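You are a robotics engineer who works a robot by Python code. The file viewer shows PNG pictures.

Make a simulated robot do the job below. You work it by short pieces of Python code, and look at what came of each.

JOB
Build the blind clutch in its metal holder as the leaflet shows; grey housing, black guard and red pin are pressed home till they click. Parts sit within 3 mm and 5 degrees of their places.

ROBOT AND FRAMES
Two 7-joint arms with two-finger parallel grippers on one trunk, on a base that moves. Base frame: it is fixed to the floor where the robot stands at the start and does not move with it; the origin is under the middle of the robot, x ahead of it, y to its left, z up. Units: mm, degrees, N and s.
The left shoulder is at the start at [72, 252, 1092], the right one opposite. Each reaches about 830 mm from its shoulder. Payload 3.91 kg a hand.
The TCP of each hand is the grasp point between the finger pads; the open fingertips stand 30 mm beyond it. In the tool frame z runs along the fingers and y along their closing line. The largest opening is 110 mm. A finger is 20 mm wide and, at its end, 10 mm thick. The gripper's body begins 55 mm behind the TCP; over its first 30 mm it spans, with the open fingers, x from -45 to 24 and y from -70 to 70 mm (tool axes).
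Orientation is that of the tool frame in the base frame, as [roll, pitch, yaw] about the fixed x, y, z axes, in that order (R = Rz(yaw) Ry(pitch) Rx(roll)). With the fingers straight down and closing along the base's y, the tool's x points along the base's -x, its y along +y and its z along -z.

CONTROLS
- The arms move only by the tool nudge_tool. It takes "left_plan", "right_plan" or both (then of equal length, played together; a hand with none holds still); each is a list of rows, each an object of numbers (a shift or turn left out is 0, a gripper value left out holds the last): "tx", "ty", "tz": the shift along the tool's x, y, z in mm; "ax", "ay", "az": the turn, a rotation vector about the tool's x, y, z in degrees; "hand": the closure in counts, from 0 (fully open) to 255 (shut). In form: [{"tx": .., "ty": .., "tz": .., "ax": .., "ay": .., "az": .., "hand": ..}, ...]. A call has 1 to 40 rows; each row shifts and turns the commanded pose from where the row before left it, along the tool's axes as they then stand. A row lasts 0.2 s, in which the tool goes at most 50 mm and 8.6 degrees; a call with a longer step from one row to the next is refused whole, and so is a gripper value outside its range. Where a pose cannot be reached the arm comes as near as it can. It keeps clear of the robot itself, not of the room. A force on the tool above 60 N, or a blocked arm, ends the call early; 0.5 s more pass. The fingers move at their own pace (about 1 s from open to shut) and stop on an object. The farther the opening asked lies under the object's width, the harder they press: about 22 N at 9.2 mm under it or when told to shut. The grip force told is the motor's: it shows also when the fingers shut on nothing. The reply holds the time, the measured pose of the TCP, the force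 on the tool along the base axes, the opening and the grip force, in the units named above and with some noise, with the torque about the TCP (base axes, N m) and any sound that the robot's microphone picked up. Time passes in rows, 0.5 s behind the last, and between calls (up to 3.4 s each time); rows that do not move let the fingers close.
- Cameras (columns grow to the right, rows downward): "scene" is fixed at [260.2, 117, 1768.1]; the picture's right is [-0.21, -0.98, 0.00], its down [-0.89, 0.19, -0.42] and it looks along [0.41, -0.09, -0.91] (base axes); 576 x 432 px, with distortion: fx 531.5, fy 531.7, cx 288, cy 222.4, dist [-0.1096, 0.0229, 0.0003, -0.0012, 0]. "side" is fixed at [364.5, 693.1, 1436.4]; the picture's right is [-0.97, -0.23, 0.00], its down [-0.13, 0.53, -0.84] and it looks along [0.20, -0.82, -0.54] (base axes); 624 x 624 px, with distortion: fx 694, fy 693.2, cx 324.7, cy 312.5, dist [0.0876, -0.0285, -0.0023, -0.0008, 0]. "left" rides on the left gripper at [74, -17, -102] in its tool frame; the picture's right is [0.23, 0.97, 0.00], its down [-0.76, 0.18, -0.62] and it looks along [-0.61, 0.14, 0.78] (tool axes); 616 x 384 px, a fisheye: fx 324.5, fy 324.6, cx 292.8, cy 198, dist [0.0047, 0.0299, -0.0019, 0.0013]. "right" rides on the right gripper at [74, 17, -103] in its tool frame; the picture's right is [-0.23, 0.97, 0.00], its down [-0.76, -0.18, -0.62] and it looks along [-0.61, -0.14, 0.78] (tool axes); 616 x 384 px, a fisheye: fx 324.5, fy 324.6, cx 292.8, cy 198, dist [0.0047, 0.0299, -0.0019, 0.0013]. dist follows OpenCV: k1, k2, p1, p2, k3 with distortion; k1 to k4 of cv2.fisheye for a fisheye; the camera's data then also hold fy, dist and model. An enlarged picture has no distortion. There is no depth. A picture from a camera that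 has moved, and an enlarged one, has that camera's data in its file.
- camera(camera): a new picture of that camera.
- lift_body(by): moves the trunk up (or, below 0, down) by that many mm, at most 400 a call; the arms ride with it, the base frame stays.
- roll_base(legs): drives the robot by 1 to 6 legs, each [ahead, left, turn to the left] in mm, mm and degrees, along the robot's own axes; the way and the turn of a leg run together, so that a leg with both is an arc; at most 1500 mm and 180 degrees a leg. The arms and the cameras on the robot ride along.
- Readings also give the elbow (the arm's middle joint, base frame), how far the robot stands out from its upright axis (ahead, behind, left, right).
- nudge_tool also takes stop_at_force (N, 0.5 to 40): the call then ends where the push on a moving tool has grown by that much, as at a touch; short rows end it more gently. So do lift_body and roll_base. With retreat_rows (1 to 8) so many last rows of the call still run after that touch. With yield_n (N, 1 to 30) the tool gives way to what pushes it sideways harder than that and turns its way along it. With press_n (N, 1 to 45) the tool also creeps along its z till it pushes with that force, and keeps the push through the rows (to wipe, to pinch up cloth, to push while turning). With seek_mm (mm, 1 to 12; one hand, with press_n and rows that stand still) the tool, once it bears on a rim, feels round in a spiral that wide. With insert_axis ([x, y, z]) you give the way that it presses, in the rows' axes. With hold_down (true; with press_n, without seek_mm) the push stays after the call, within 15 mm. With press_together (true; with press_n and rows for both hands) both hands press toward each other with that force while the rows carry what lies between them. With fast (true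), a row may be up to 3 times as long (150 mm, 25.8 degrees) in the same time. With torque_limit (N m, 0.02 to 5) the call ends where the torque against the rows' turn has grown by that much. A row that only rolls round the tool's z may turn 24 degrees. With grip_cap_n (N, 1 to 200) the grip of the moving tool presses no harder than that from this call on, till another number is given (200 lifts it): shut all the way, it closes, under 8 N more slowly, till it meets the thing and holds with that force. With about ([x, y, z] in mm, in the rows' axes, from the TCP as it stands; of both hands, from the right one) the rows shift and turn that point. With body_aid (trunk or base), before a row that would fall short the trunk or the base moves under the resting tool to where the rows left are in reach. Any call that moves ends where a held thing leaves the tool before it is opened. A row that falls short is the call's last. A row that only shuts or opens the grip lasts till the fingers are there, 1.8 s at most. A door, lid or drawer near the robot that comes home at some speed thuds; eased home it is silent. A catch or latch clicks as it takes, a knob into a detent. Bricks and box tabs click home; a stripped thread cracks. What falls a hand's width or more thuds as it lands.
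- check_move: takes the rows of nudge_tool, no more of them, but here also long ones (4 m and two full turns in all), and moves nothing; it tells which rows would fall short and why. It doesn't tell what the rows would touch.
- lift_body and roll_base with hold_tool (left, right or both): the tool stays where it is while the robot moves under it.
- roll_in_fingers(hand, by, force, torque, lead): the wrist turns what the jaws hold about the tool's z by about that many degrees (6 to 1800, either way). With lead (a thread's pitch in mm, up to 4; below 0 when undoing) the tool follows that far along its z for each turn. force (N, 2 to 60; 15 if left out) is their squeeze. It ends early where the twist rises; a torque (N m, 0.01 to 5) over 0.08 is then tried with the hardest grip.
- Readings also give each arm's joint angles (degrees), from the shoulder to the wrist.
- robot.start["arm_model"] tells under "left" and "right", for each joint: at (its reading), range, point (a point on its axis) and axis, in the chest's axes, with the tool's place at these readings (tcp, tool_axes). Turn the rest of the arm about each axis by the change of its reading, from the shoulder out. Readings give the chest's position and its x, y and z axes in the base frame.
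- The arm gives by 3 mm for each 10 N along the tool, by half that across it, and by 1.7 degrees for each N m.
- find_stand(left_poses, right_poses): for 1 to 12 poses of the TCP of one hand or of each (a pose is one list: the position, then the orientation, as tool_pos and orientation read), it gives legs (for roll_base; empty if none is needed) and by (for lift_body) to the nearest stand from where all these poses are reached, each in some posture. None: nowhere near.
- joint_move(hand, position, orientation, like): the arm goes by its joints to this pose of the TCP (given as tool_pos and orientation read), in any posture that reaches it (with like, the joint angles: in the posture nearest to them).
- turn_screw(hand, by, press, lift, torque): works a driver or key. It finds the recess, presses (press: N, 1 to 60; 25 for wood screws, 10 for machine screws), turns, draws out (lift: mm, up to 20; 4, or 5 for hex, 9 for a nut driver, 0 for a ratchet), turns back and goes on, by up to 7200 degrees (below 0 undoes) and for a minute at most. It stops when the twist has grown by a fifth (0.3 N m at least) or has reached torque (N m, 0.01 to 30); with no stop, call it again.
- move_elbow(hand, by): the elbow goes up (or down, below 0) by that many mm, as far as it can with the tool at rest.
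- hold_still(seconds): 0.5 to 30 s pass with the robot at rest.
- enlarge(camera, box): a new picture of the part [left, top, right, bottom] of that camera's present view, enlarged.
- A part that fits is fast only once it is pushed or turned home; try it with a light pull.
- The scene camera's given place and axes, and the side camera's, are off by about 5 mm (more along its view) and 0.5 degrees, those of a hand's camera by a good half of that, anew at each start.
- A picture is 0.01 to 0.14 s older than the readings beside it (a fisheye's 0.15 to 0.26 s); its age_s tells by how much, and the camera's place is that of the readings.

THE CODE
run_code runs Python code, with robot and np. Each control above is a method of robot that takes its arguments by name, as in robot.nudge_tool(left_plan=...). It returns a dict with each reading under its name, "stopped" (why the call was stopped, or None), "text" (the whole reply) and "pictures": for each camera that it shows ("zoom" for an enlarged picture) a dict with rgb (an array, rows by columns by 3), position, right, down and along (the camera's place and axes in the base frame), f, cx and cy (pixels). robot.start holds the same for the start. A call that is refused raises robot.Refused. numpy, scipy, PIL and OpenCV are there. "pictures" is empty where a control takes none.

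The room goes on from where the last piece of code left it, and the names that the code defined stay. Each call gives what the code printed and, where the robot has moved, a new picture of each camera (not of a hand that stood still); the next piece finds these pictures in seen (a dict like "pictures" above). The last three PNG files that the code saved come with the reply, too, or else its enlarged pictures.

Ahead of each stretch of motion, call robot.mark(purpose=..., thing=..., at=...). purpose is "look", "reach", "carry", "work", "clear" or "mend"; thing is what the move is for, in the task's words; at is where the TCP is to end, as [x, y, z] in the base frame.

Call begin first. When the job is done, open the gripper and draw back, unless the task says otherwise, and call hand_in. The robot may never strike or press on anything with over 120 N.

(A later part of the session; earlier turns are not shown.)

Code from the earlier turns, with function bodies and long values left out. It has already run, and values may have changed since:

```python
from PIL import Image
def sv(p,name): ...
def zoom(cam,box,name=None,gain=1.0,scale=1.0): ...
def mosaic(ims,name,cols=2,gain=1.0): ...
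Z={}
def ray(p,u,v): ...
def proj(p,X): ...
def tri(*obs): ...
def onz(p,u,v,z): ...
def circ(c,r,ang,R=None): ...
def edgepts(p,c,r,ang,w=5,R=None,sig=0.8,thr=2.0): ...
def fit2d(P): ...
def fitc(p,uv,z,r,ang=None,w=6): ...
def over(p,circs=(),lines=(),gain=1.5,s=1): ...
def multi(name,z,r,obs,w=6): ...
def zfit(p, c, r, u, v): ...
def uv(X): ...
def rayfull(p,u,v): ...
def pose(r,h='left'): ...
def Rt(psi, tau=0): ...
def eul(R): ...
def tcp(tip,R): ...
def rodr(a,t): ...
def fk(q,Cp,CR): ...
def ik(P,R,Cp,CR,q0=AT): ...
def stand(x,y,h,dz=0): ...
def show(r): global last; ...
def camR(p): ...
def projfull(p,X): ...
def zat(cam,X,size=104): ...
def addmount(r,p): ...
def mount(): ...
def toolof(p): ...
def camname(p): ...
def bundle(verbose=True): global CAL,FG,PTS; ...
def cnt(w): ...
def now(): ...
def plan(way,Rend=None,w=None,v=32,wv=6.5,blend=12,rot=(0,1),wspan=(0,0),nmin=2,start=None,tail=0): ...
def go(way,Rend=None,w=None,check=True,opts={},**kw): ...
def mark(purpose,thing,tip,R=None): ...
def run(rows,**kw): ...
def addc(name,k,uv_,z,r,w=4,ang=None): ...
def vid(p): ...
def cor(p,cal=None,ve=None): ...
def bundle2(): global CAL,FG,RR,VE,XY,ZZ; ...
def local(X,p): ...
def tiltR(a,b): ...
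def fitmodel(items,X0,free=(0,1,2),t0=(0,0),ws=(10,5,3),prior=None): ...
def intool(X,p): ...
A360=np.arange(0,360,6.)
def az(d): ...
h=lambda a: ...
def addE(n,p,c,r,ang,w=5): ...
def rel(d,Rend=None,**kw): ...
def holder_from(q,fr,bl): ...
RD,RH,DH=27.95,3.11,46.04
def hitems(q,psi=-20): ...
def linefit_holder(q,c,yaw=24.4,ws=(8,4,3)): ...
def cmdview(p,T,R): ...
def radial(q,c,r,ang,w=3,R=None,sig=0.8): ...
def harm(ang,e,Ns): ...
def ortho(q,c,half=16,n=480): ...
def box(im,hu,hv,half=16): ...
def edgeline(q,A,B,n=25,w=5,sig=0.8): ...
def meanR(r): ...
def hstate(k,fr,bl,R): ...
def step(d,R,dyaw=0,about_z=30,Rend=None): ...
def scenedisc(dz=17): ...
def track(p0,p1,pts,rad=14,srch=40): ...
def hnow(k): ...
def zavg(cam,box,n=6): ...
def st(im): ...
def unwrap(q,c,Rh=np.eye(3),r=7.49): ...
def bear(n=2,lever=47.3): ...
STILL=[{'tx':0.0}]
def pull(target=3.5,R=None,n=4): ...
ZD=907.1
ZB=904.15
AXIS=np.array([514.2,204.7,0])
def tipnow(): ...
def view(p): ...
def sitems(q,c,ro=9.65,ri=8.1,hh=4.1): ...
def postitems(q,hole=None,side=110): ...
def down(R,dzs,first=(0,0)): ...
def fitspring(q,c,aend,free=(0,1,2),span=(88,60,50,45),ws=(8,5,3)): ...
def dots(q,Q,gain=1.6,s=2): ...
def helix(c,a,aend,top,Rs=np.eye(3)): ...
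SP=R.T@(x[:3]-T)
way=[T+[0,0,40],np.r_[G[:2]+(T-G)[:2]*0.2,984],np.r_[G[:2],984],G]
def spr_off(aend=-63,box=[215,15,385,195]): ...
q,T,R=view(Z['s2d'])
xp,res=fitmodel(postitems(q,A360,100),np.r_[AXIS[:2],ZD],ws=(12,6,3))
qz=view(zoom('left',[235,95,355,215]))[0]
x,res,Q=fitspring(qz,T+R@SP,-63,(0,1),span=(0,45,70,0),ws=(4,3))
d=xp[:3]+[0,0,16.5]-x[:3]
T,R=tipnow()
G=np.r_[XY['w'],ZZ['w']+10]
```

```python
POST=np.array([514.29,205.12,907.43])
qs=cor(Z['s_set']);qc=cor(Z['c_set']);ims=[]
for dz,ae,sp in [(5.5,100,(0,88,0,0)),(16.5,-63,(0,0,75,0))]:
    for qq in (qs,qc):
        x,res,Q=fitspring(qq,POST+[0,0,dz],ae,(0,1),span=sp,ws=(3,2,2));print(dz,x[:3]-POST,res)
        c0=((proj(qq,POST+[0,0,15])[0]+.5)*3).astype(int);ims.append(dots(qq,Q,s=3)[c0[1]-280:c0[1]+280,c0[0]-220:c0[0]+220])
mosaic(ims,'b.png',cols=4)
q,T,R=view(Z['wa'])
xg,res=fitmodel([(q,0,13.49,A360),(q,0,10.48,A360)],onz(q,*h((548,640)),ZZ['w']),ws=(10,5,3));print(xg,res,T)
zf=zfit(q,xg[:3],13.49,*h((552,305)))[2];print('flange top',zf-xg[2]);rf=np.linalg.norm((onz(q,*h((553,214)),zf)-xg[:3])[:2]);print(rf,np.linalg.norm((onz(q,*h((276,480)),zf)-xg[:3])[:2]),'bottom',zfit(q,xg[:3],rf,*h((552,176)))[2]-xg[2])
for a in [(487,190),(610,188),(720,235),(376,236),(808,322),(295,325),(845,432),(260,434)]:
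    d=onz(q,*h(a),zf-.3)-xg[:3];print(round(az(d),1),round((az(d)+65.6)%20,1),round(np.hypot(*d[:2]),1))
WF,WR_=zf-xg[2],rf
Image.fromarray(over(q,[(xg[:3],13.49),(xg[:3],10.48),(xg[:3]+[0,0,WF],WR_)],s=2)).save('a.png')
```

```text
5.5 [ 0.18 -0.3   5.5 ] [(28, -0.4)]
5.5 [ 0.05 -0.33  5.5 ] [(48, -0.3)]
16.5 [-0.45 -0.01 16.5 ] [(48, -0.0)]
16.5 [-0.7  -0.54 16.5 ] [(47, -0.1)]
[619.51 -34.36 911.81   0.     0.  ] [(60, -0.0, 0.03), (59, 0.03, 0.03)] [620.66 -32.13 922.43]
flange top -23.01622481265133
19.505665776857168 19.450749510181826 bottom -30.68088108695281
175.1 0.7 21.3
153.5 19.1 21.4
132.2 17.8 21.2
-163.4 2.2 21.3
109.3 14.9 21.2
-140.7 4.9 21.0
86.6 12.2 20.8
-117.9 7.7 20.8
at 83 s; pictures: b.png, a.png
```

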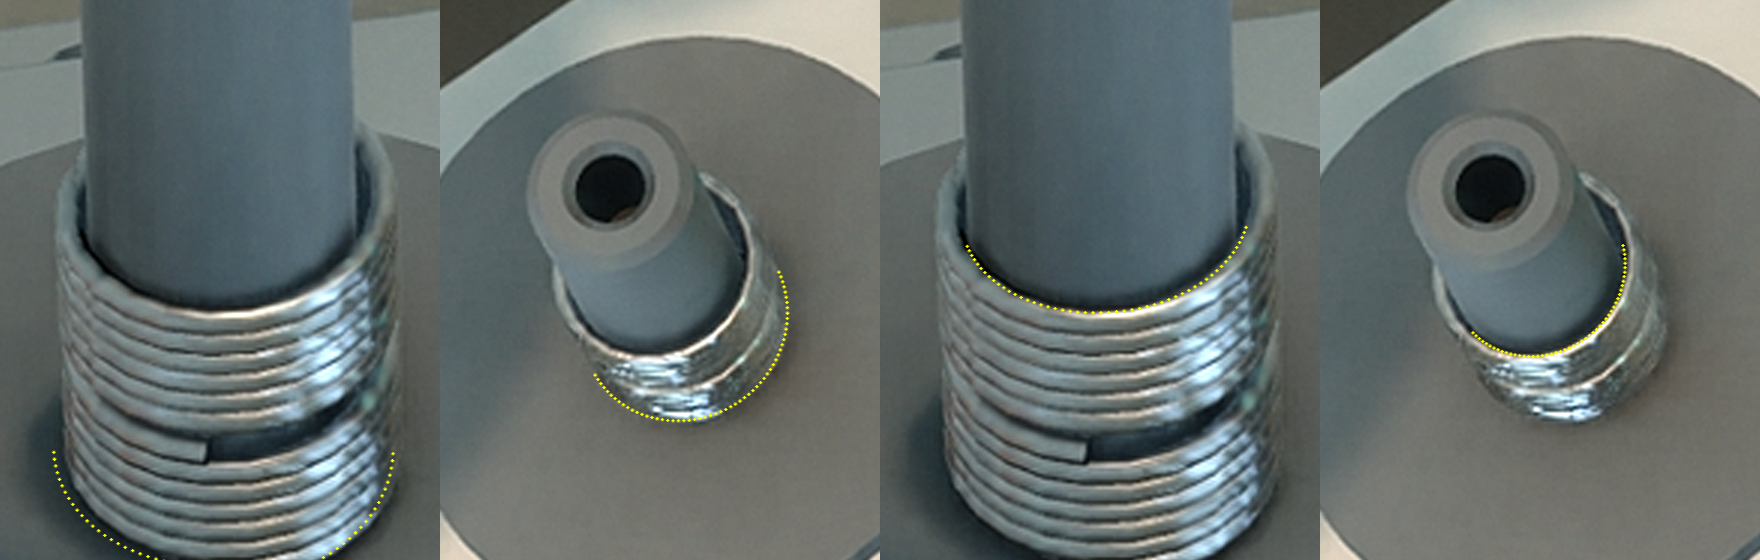

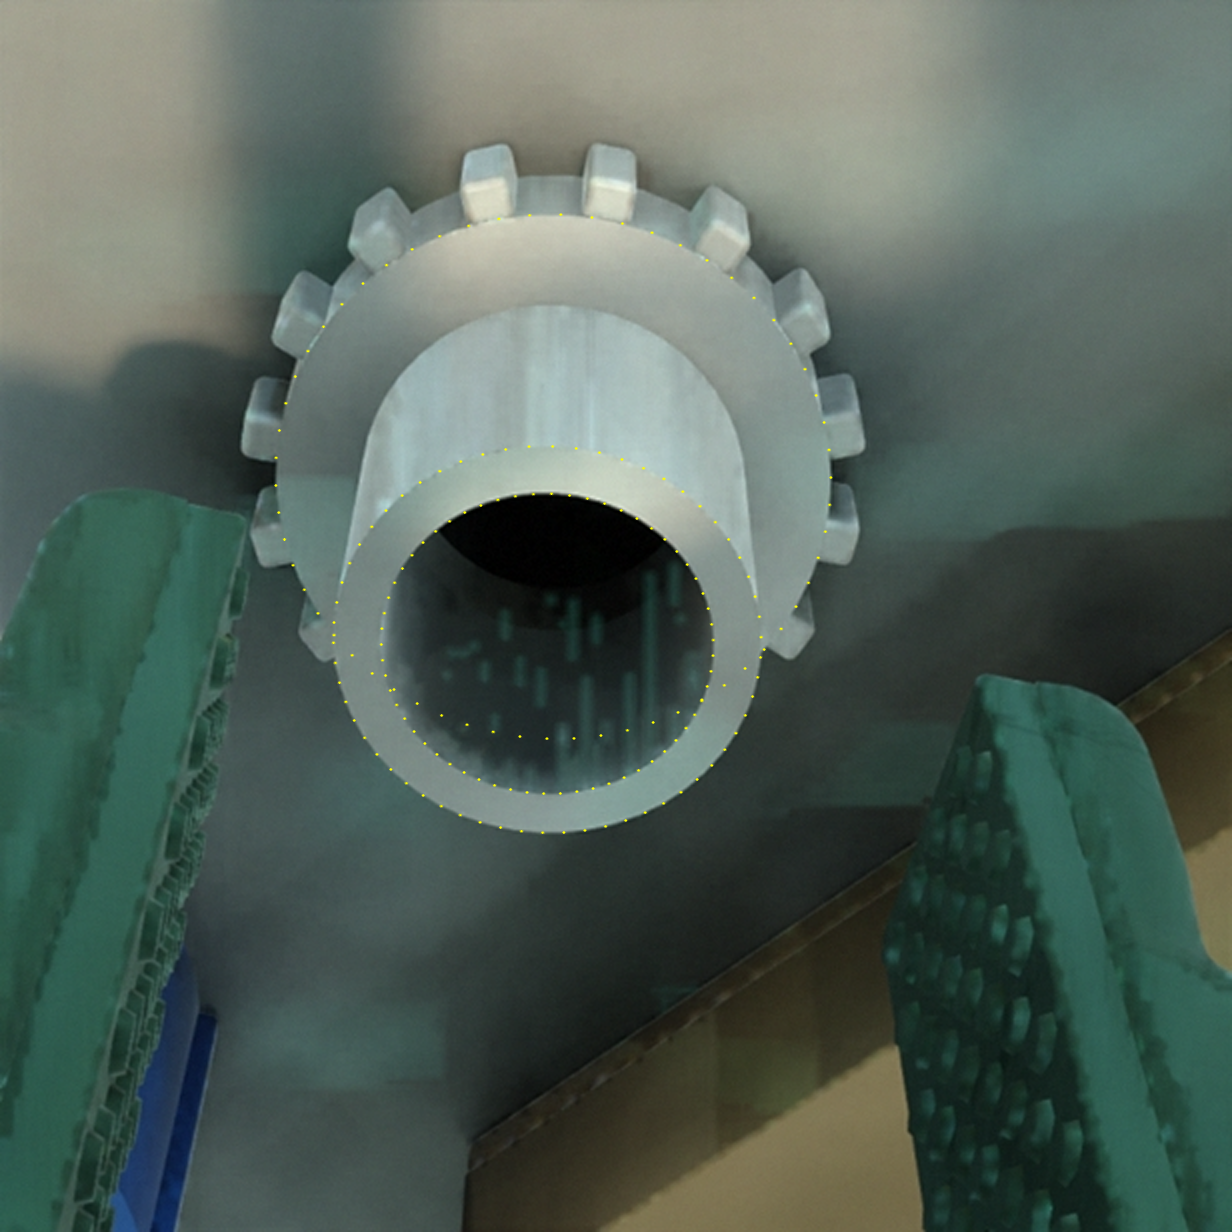

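```python
G=xg[:3]+[0,0,-19]
mark("reach","white gear",G)
rows=plan([G+[0,0,19],G],Rt(-29),v=10,blend=4,start=(T,R))+[{'hand':255}]+STILL*2
r=run(rows)
Z['wb']=zoom('left',[215,80,365,230]);q,T,R=view(Z['wb'])
def gitems(q,c):
    a0=az(np.array(c)-q['position'])
    return [(q,0,13.49,a0+np.r_[np.arange(-50,51,5.),np.arange(130,231,5.)]),(q,0,10.48,A360),(q,WF,WR_,a0+180+np.arange(-35,36,3.))]
xg,res=fitmodel(gitems(q,T),T+[0,0,19],ws=(12,6,3));GP=R.T@(xg[:3]-T);print(xg,res,GP)
Image.fromarray(over(q,[(xg[:3],13.49),(xg[:3],10.48),(xg[:3]+[0,0,WF],WR_)],s=2)).save('a.png')
p5=zavg('scene',[222,48,270,96],3);p6=zavg('side',[45,480,105,545],3);mosaic([p5['rgb'],np.rot90(p6['rgb'],-1)],'b.png',gain=1.7)
```

```text
stopped: None | t 85.0 | tcp [617.4, -34.0, 922.2] [-179.8, -0.1, 151.0] | tip [617.3  -34.07 892.2 ] | F [-0.3, 0.2, 0.1] [-0.01, -0.02, 0.01] | w 25.5 21.9 | q [121.6, 30.7, -88.3, 87.9, -88.8, 92.4, -131.6]
  >> left joints allow a turn about the tool's z of: [40.0, -300.0]
   tip(cam) [617.39 -33.24 893.97] [-179.86   -0.21  151.  ]
[617.48 -33.86 911.52   0.     0.  ] [(41, -0.02, 0.03), (59, 0.03, 0.03), (23, -0.05, 0.09)] [ -0.16  -0.17 -18.44]
at 85 s; pictures: scene, left, side, a.png, b.png
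```

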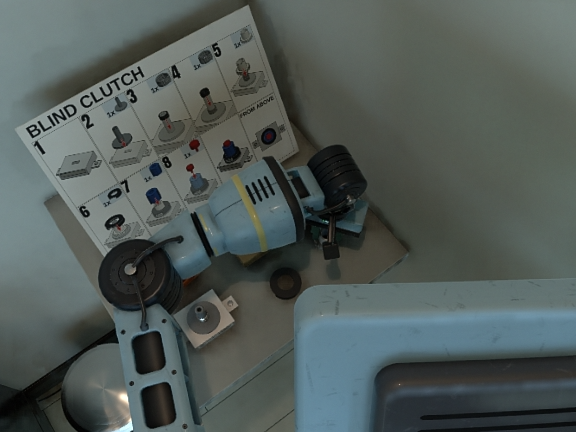

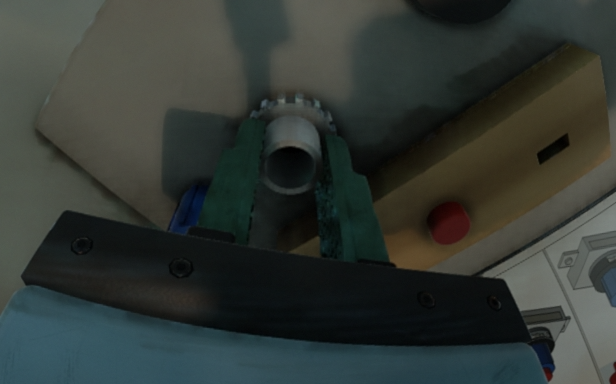

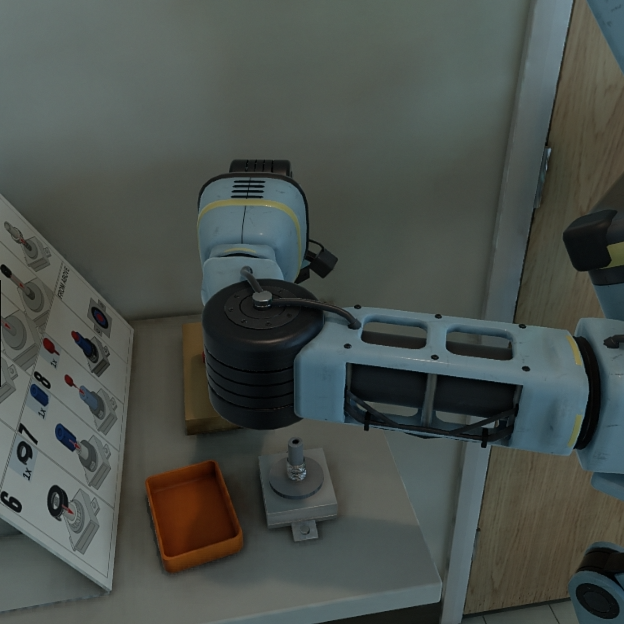

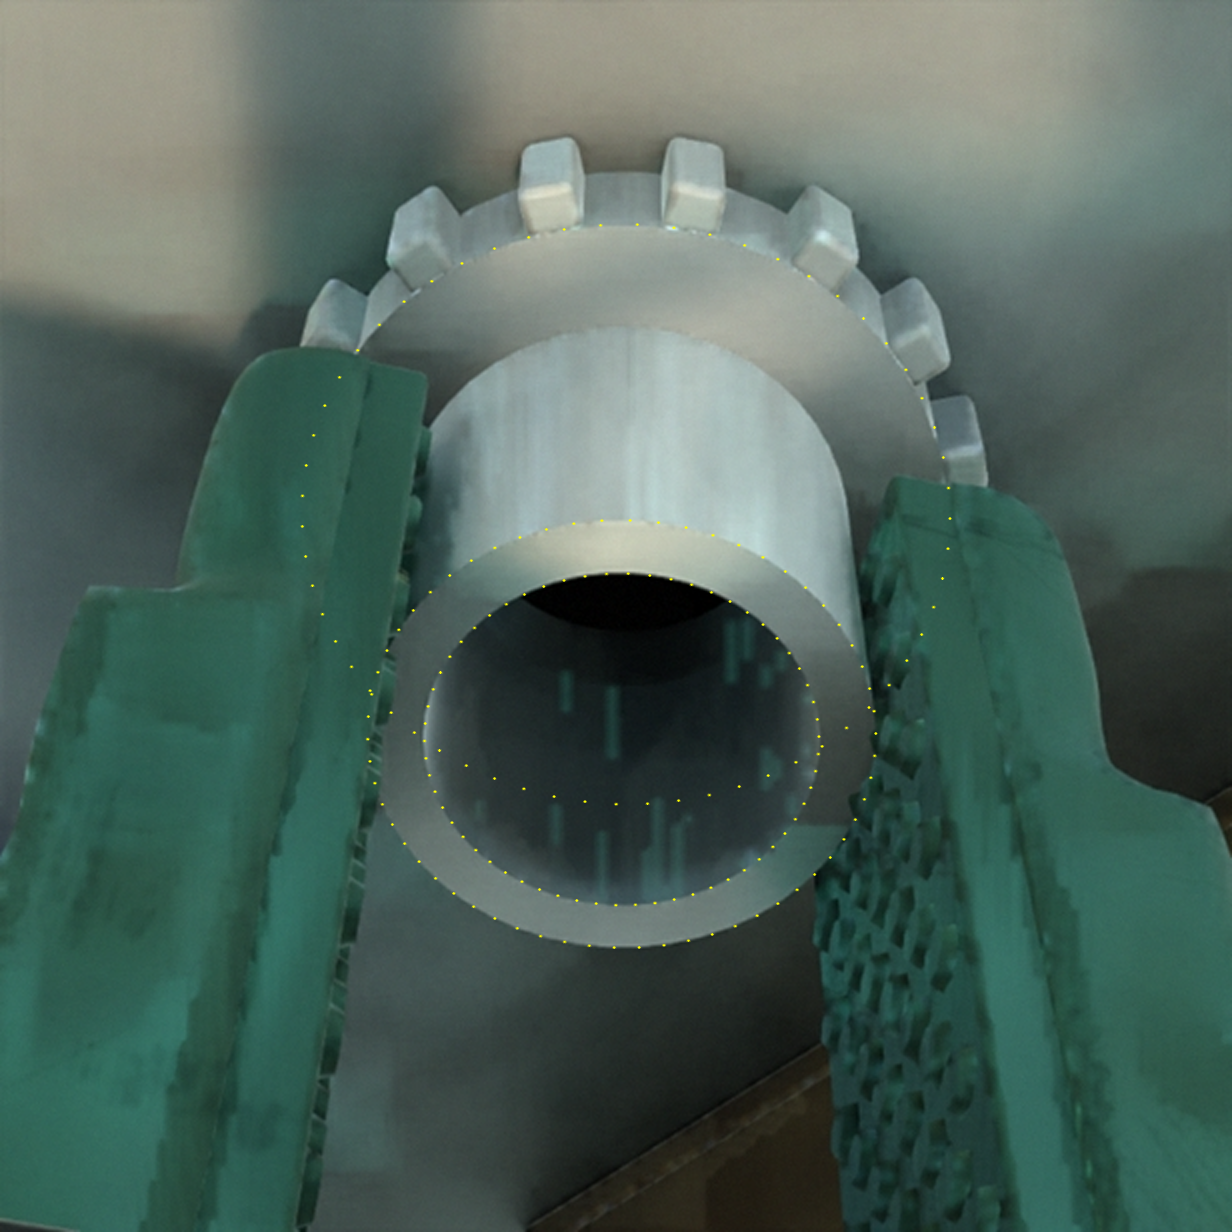

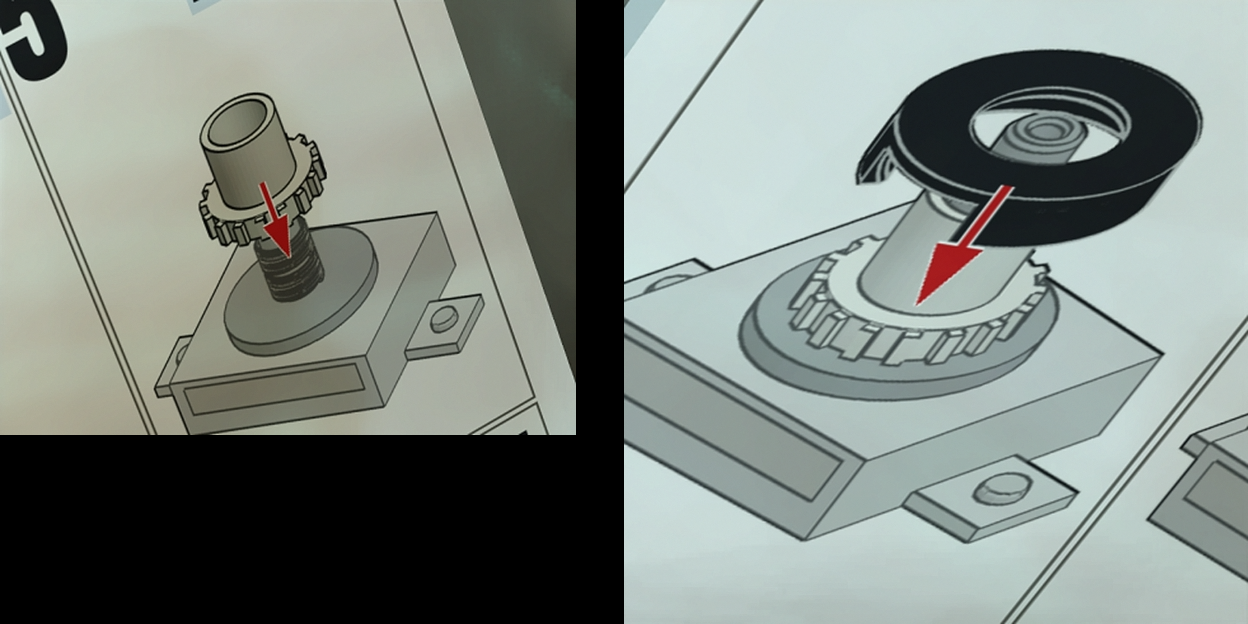

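```python
th=np.mean([(az(onz(q,*h(a),xg[2]+WF-.3)-xg[:3])+65.6)%22.5 for a in [(551,205),(694,203),(421,256),(824,257)]]);print(th)
Rg=Rt(-29+22.5-th)
G=np.r_[AXIS[:2],954.4+3+31]-Rg@GP
way=[T+[0,0,45],np.r_[G[:2]+(T-G)[:2]*0.25,990],np.r_[G[:2],990],G]
mark("carry","white gear",G)
r=go(way,Rg,start=(T,R),v=36,blend=12,tail=4,rot=(.1,.8))
def gear_off(name='a.png'):
    q,T,R=view(zoom('left',[210,45,370,205]));a0=az(np.r_[AXIS[:2],ZD]-q['position'])
    xp,res=fitmodel(postitems(q,None,100),np.r_[AXIS[:2],ZD],ws=(12,6,3));print(xp,res)
    xg,res=fitmodel(gitems(q,T),T+R@GP,free=(0,1,2,3,4),ws=(5,3));print(xg,res,R.T@(xg[:3]-T));b=xg[:3]-31*tiltR(*xg[3:])[:,2]
    Image.fromarray(over(q,[(xp[:3],RD),(xg[:3],13.49),(xg[:3],10.48),(xg[:3]+[0,0,WF],WR_)],s=2)).save(name)
    print('offset',xp[:3]-b);return xp[:3]-b,T,R
d,T,R=gear_off()
```

```text
16.180992198296707
check: 17 rows; every row is in reach
stopped: None | t 88.5 | tcp [513.5, 203.9, 999.6] [-179.9, 0.2, 157.2] | tip [513.58 203.81 969.6 ] | F [0.7, -0.6, -1.1] [0.0, 0.0, 0.02] | w 25.5 22.2 | q [128.0, 75.2, -79.2, 127.5, -77.2, 102.9, -128.7]
  >> left joints allow a turn about the tool's z of: [40.0, -300.0]
   tip(cam) [513.95 205.2  970.42] [-179.9     0.21  157.13]
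[515.25 204.38 907.08   0.     0.  ] [(31, -0.0, 0.04), (20, 0.0, 0.01)]
[513.91 204.31 988.25  -0.08  -0.55] [(42, -0.03, 0.03), (59, 0.04, 0.06), (24, -0.03, 0.05)] [ -0.28  -0.16 -18.24]
offset [  1.04   0.11 -50.17]
at 89 s; pictures: scene, left, side, a.png
```

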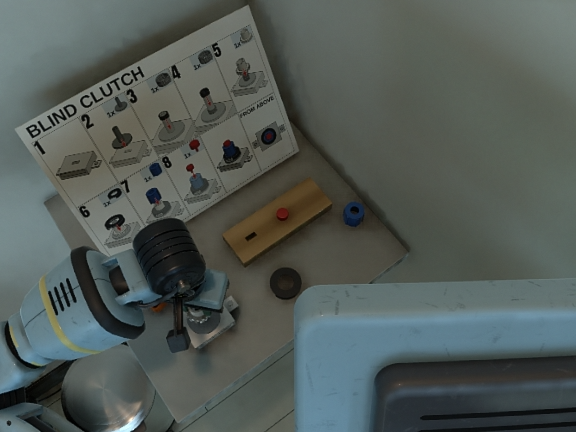

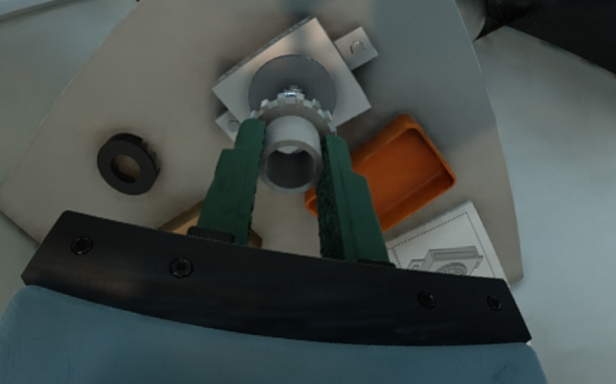

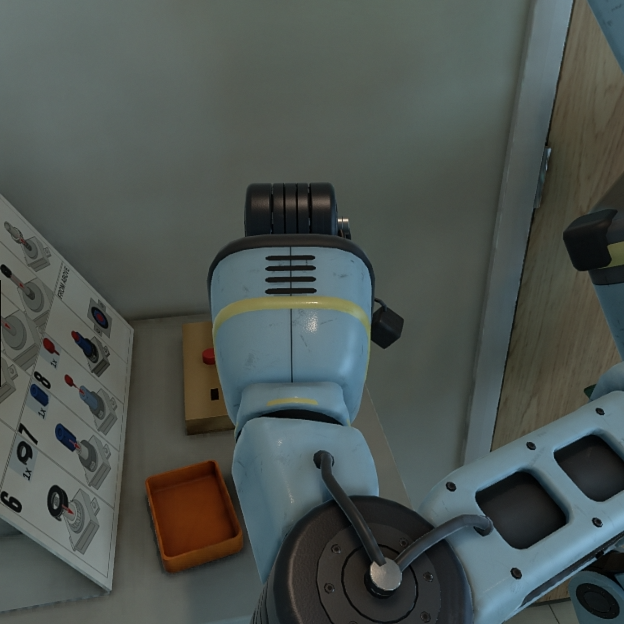

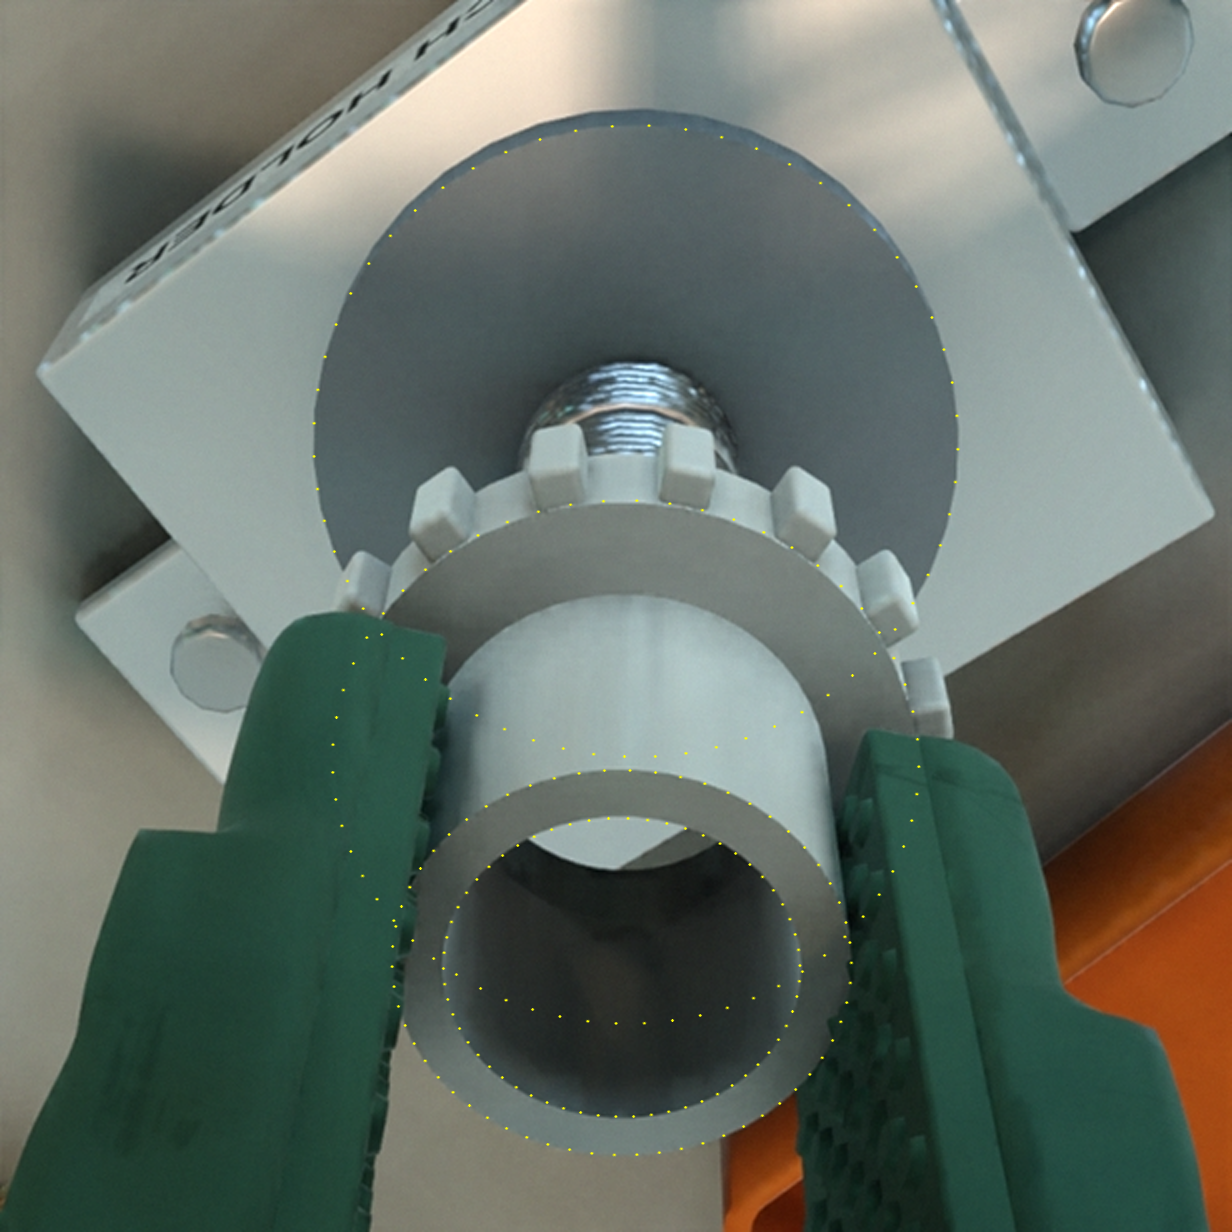

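```python
mark("carry","white gear",[514.3,204.4,919.8])
Rn=tiltR(0.05,0.45)@R
r=run([step([0.6,0,-1.5],R,about_z=42.7,Rend=Rn)]+down(Rn,[3.5,5,5,5,4,2.5])+STILL*3,stop_at_force=4)
d,T,R=gear_off()
e=d[:2]+[-0.15,-0.3]
if r['stopped'] is None and np.hypot(*e)<0.9:
    tot=-d[2]+0.2;dzs=np.array([0.2,0.5,0.8,1.0,1.5,2,2.5,3,3,3,2.5,1.8,1.2,0.7]);dzs[5:11]*=(tot-dzs.sum()+dzs[5:11].sum())/dzs[5:11].sum()
    r=run(down(R,dzs,0.85*e)+STILL*3,stop_at_force=4)
    d,T,R=gear_off('b.png')
```

```text
stopped: None | t 90.7 | tcp [513.4, 204.2, 973.4] [-179.8, -0.4, 157.2] | tip [513.17 204.18 943.4 ] | F [-0.4, 1.0, 0.4] [0.02, 0.03, -0.01] | w 25.5 22.2 | q [124.6, 75.8, -80.7, 128.2, -80.4, 99.9, -129.2]
  >> left joints allow a turn about the tool's z of: [40.0, -300.0]
   tip(cam) [514.16 205.49 944.06] [-179.81   -0.28  157.25]
[513.86 205.36 907.42   0.     0.  ] [(31, -0.0, 0.03), (20, -0.0, 0.03)]
[513.99 204.59 961.97  -0.     0.02] [(42, -0.03, 0.03), (56, 0.03, 0.03), (24, 0.0, 0.05)] [ -0.29  -0.17 -18.24]
offset [ -0.12   0.78 -23.56]
stopped: None | t 94.3 | tcp [514.7, 204.6, 949.6] [-179.8, -0.3, 157.2] | tip [514.51 204.56 919.6 ] | F [-0.1, -0.5, 0.6] [0.01, -0.01, 0.0] | w 25.5 22.3 | q [121.6, 76.4, -82.0, 129.1, -83.6, 97.0, -129.6]
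  >> left joints allow a turn about the tool's z of: [40.0, -300.0]
   tip(cam) [514.29 205.47 920.  ] [-179.8    -0.25  157.12]
[514.38 205.22 906.92   0.     0.  ] [(31, 0.0, 0.03), (20, -0.0, 0.03)]
[514.71 204.78 938.03   0.08  -0.02] [(32, -0.02, 0.03), (46, 0.02, 0.05), (23, -0.0, 0.06)] [ -0.3   -0.17 -18.23]
offset [-0.34  0.41 -0.11]
at 94 s; pictures: scene, left, side, a.png, b.png
```

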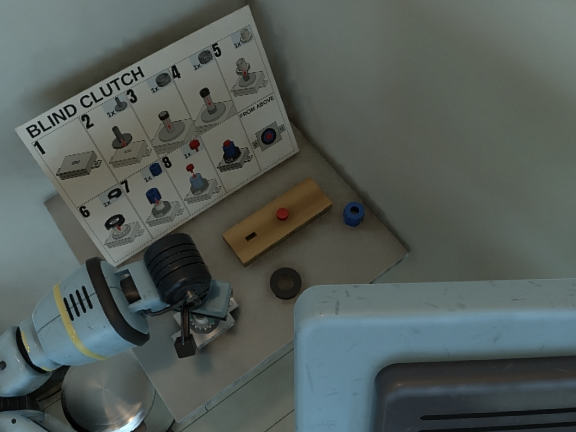

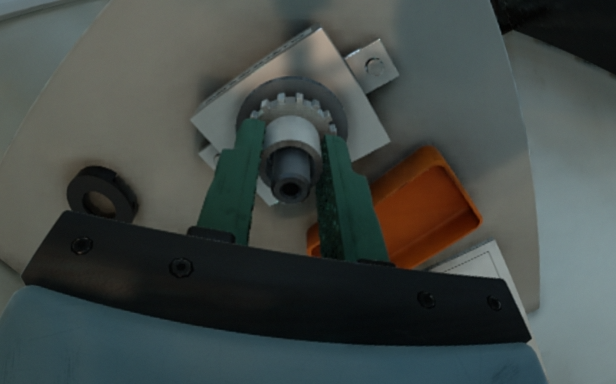

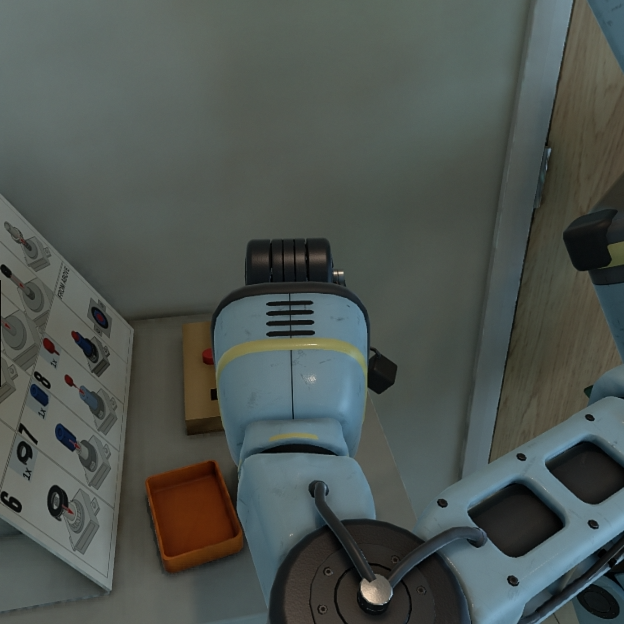

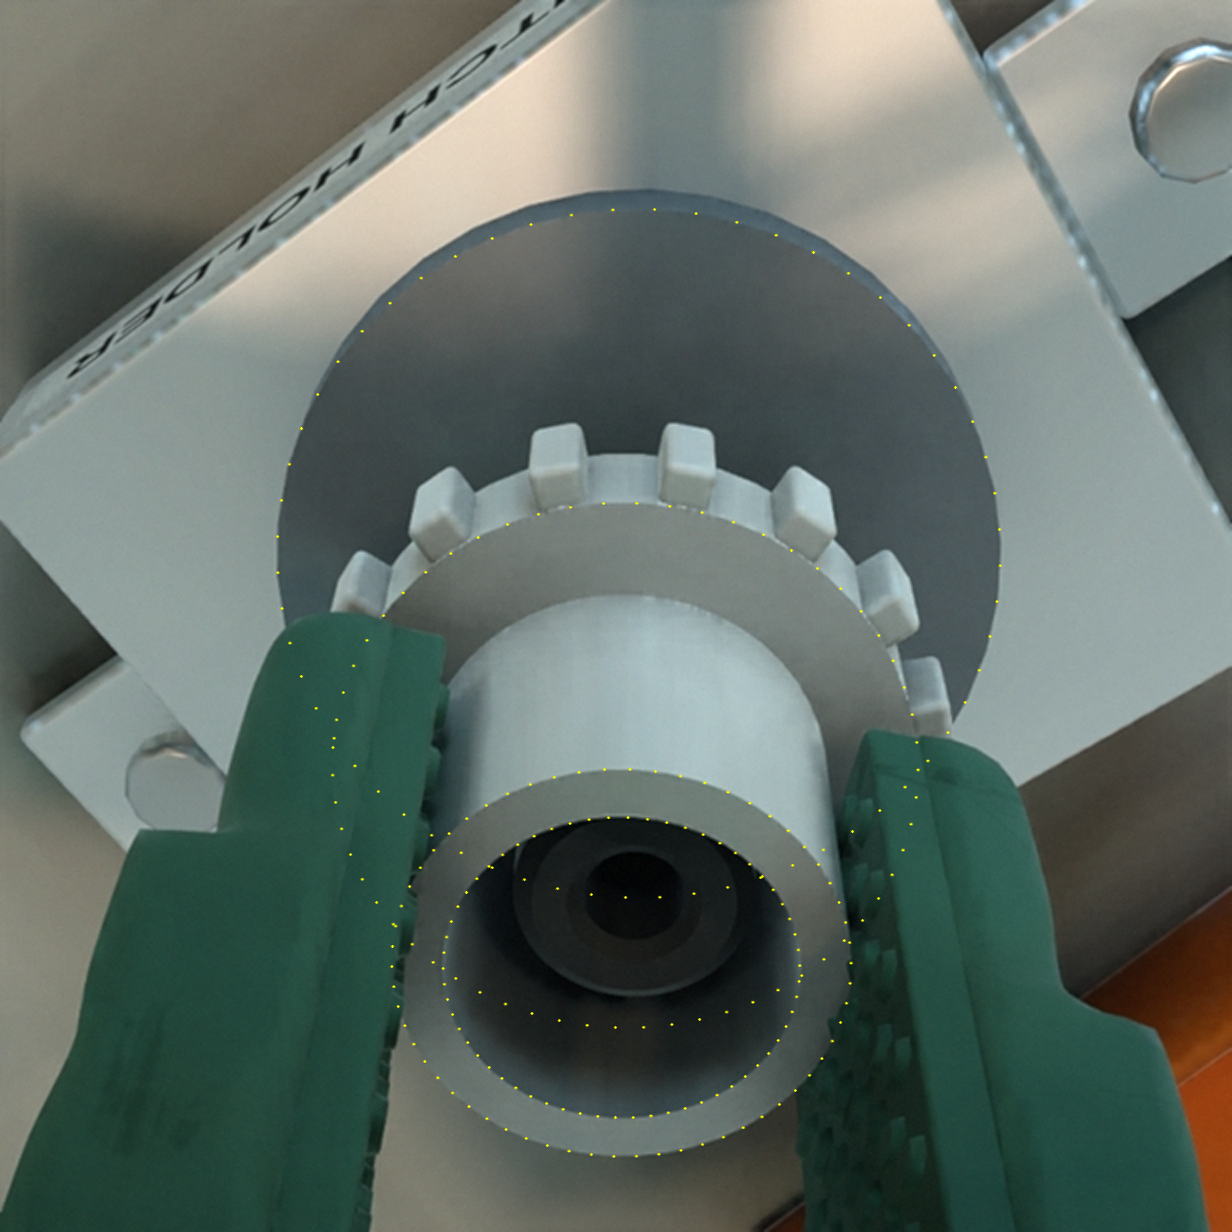

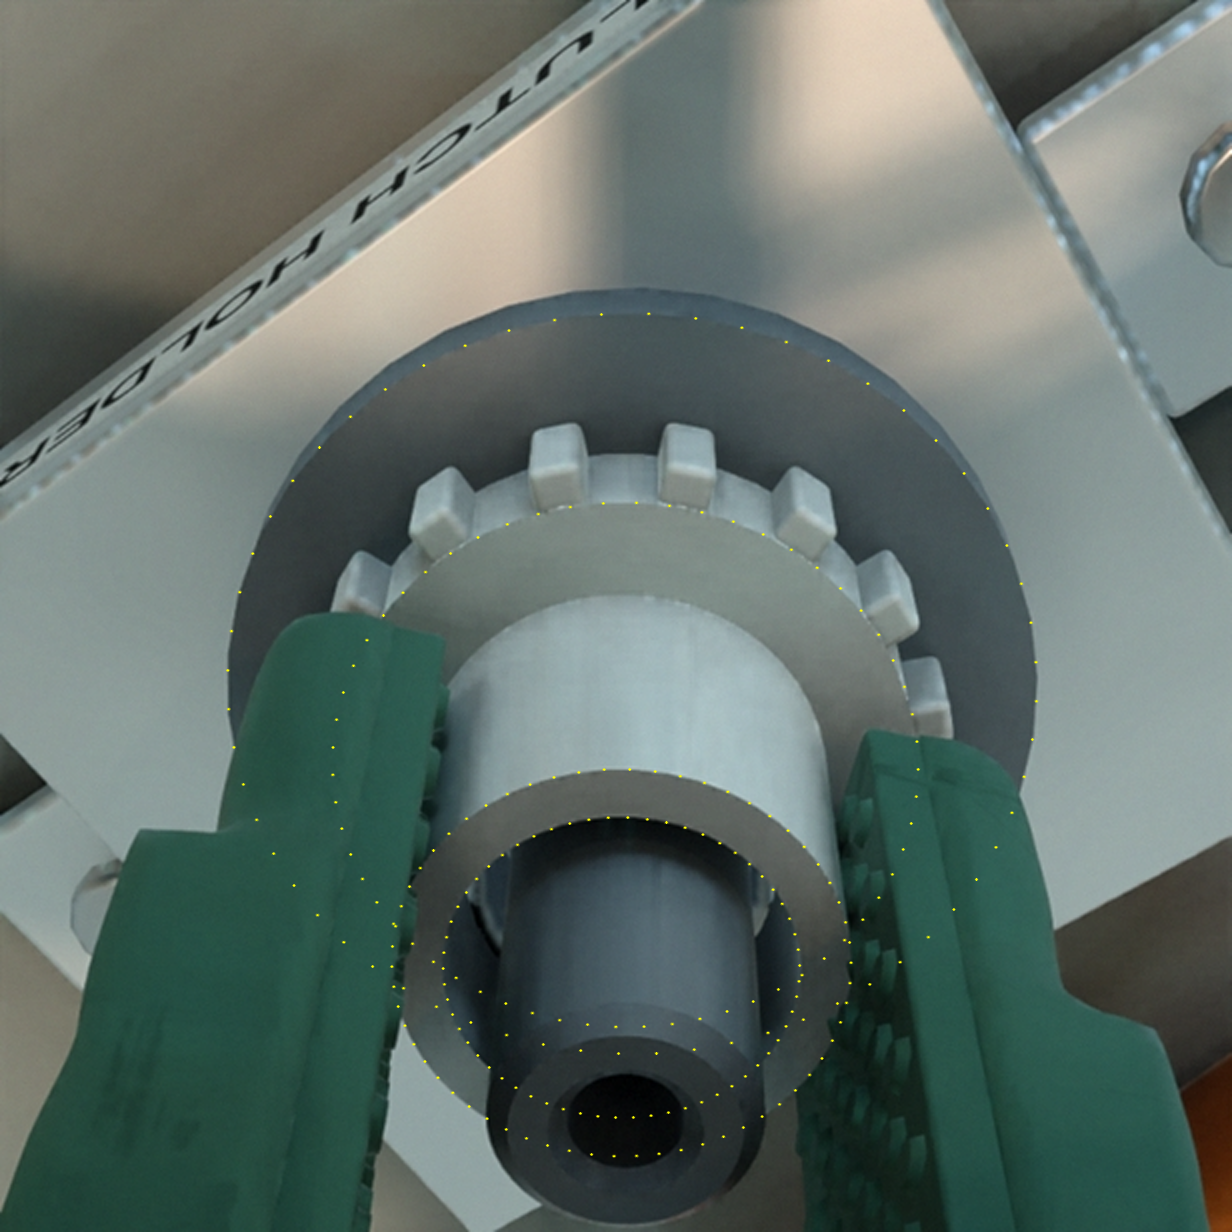

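```python
GC=np.r_[XY['g'],ZZ['g']];RG_=27.92
qs=cor(Z['s_guard']);print([ (round(az(zfit(qs,GC,RG_,*a)-GC),1),round(zfit(qs,GC,RG_,*a)[2]-GC[2],1)) for a in [(361,404),(222,397)]])
mark("carry","white gear",T+d)
r=run([step([d[0],d[1],0.1],R),{'tx':0.0},step([0,0,-0.4],R)])
mark("clear","white gear",T+[0,0,45])
r=run([{'hand':cnt(44)}])
T,R=tipnow()
G=GC+[0,0,10]
mark("reach","black guard",G)
r=go([T+[0,0,52],np.r_[G[:2]+(T-G)[:2]*0.15,955],G],Rt(-55),w=72,start=(T,R),v=32,blend=13,tail=3,rot=(0.15,0.9))
Z['ga']=zoom('left',[205,50,385,230],'a.png',gain=2.5,scale=2)
Z['s_set']=zat('side',[514,205,925]);Z['c_set']=zat('scene',[514,205,925],96);mosaic([Z['s_set']['rgb'],Z['c_set']['rgb']],'b.png',gain=1.7)
```

```text
[(np.float64(129.6), np.float64(-12.5)), (np.float64(69.4), np.float64(-12.5))]
stopped: None | t 95.0 | tcp [514.3, 204.9, 950.3] [-179.8, -0.4, 157.2] | tip [514.07 204.88 920.3 ] | F [0.4, -0.1, -0.4] [0.03, -0.03, -0.04] | w 25.5 22.1 | q [121.6, 76.5, -81.9, 129.3, -83.5, 97.0, -129.5]
  >> left joints allow a turn about the tool's z of: [40.0, -300.0]
   tip(cam) [513.2  204.88 920.18] [-179.79   -0.34  157.22]
stopped: None | t 95.6 | tcp [513.2, 204.5, 947.9] [-179.8, -0.4, 157.2] | tip [512.97 204.48 917.9 ] | F [-0.4, 0.5, 0.6] [0.0, -0.02, 0.01] | w 44.4 0.0 | q [121.4, 76.6, -82.0, 129.3, -83.7, 96.9, -129.5]
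  >> left joints allow a turn about the tool's z of: [40.0, -300.0]
   tip(cam) [512.81 204.7  919.23] [-179.84   -0.31  157.19]
check: 13 rows; every row is in reach
stopped: None | t 98.3 | tcp [550.6, 55.7, 932.4] [-180.0, 0.0, 125.4] | tip [550.6  55.7 902.4] | F [-0.5, -0.7, 0.7] [-0.03, -0.01, 0.0] | w 72.3 0.1 | q [121.1, 48.5, -85.5, 113.6, -87.6, 94.4, -149.4]
  >> left joints allow a turn about the tool's z of: [20.0, -320.0]
   tip(cam) [551.25  55.03 902.04] [179.94   0.12 125.19]
at 98 s; pictures: scene, left, side, a.png, b.png
```

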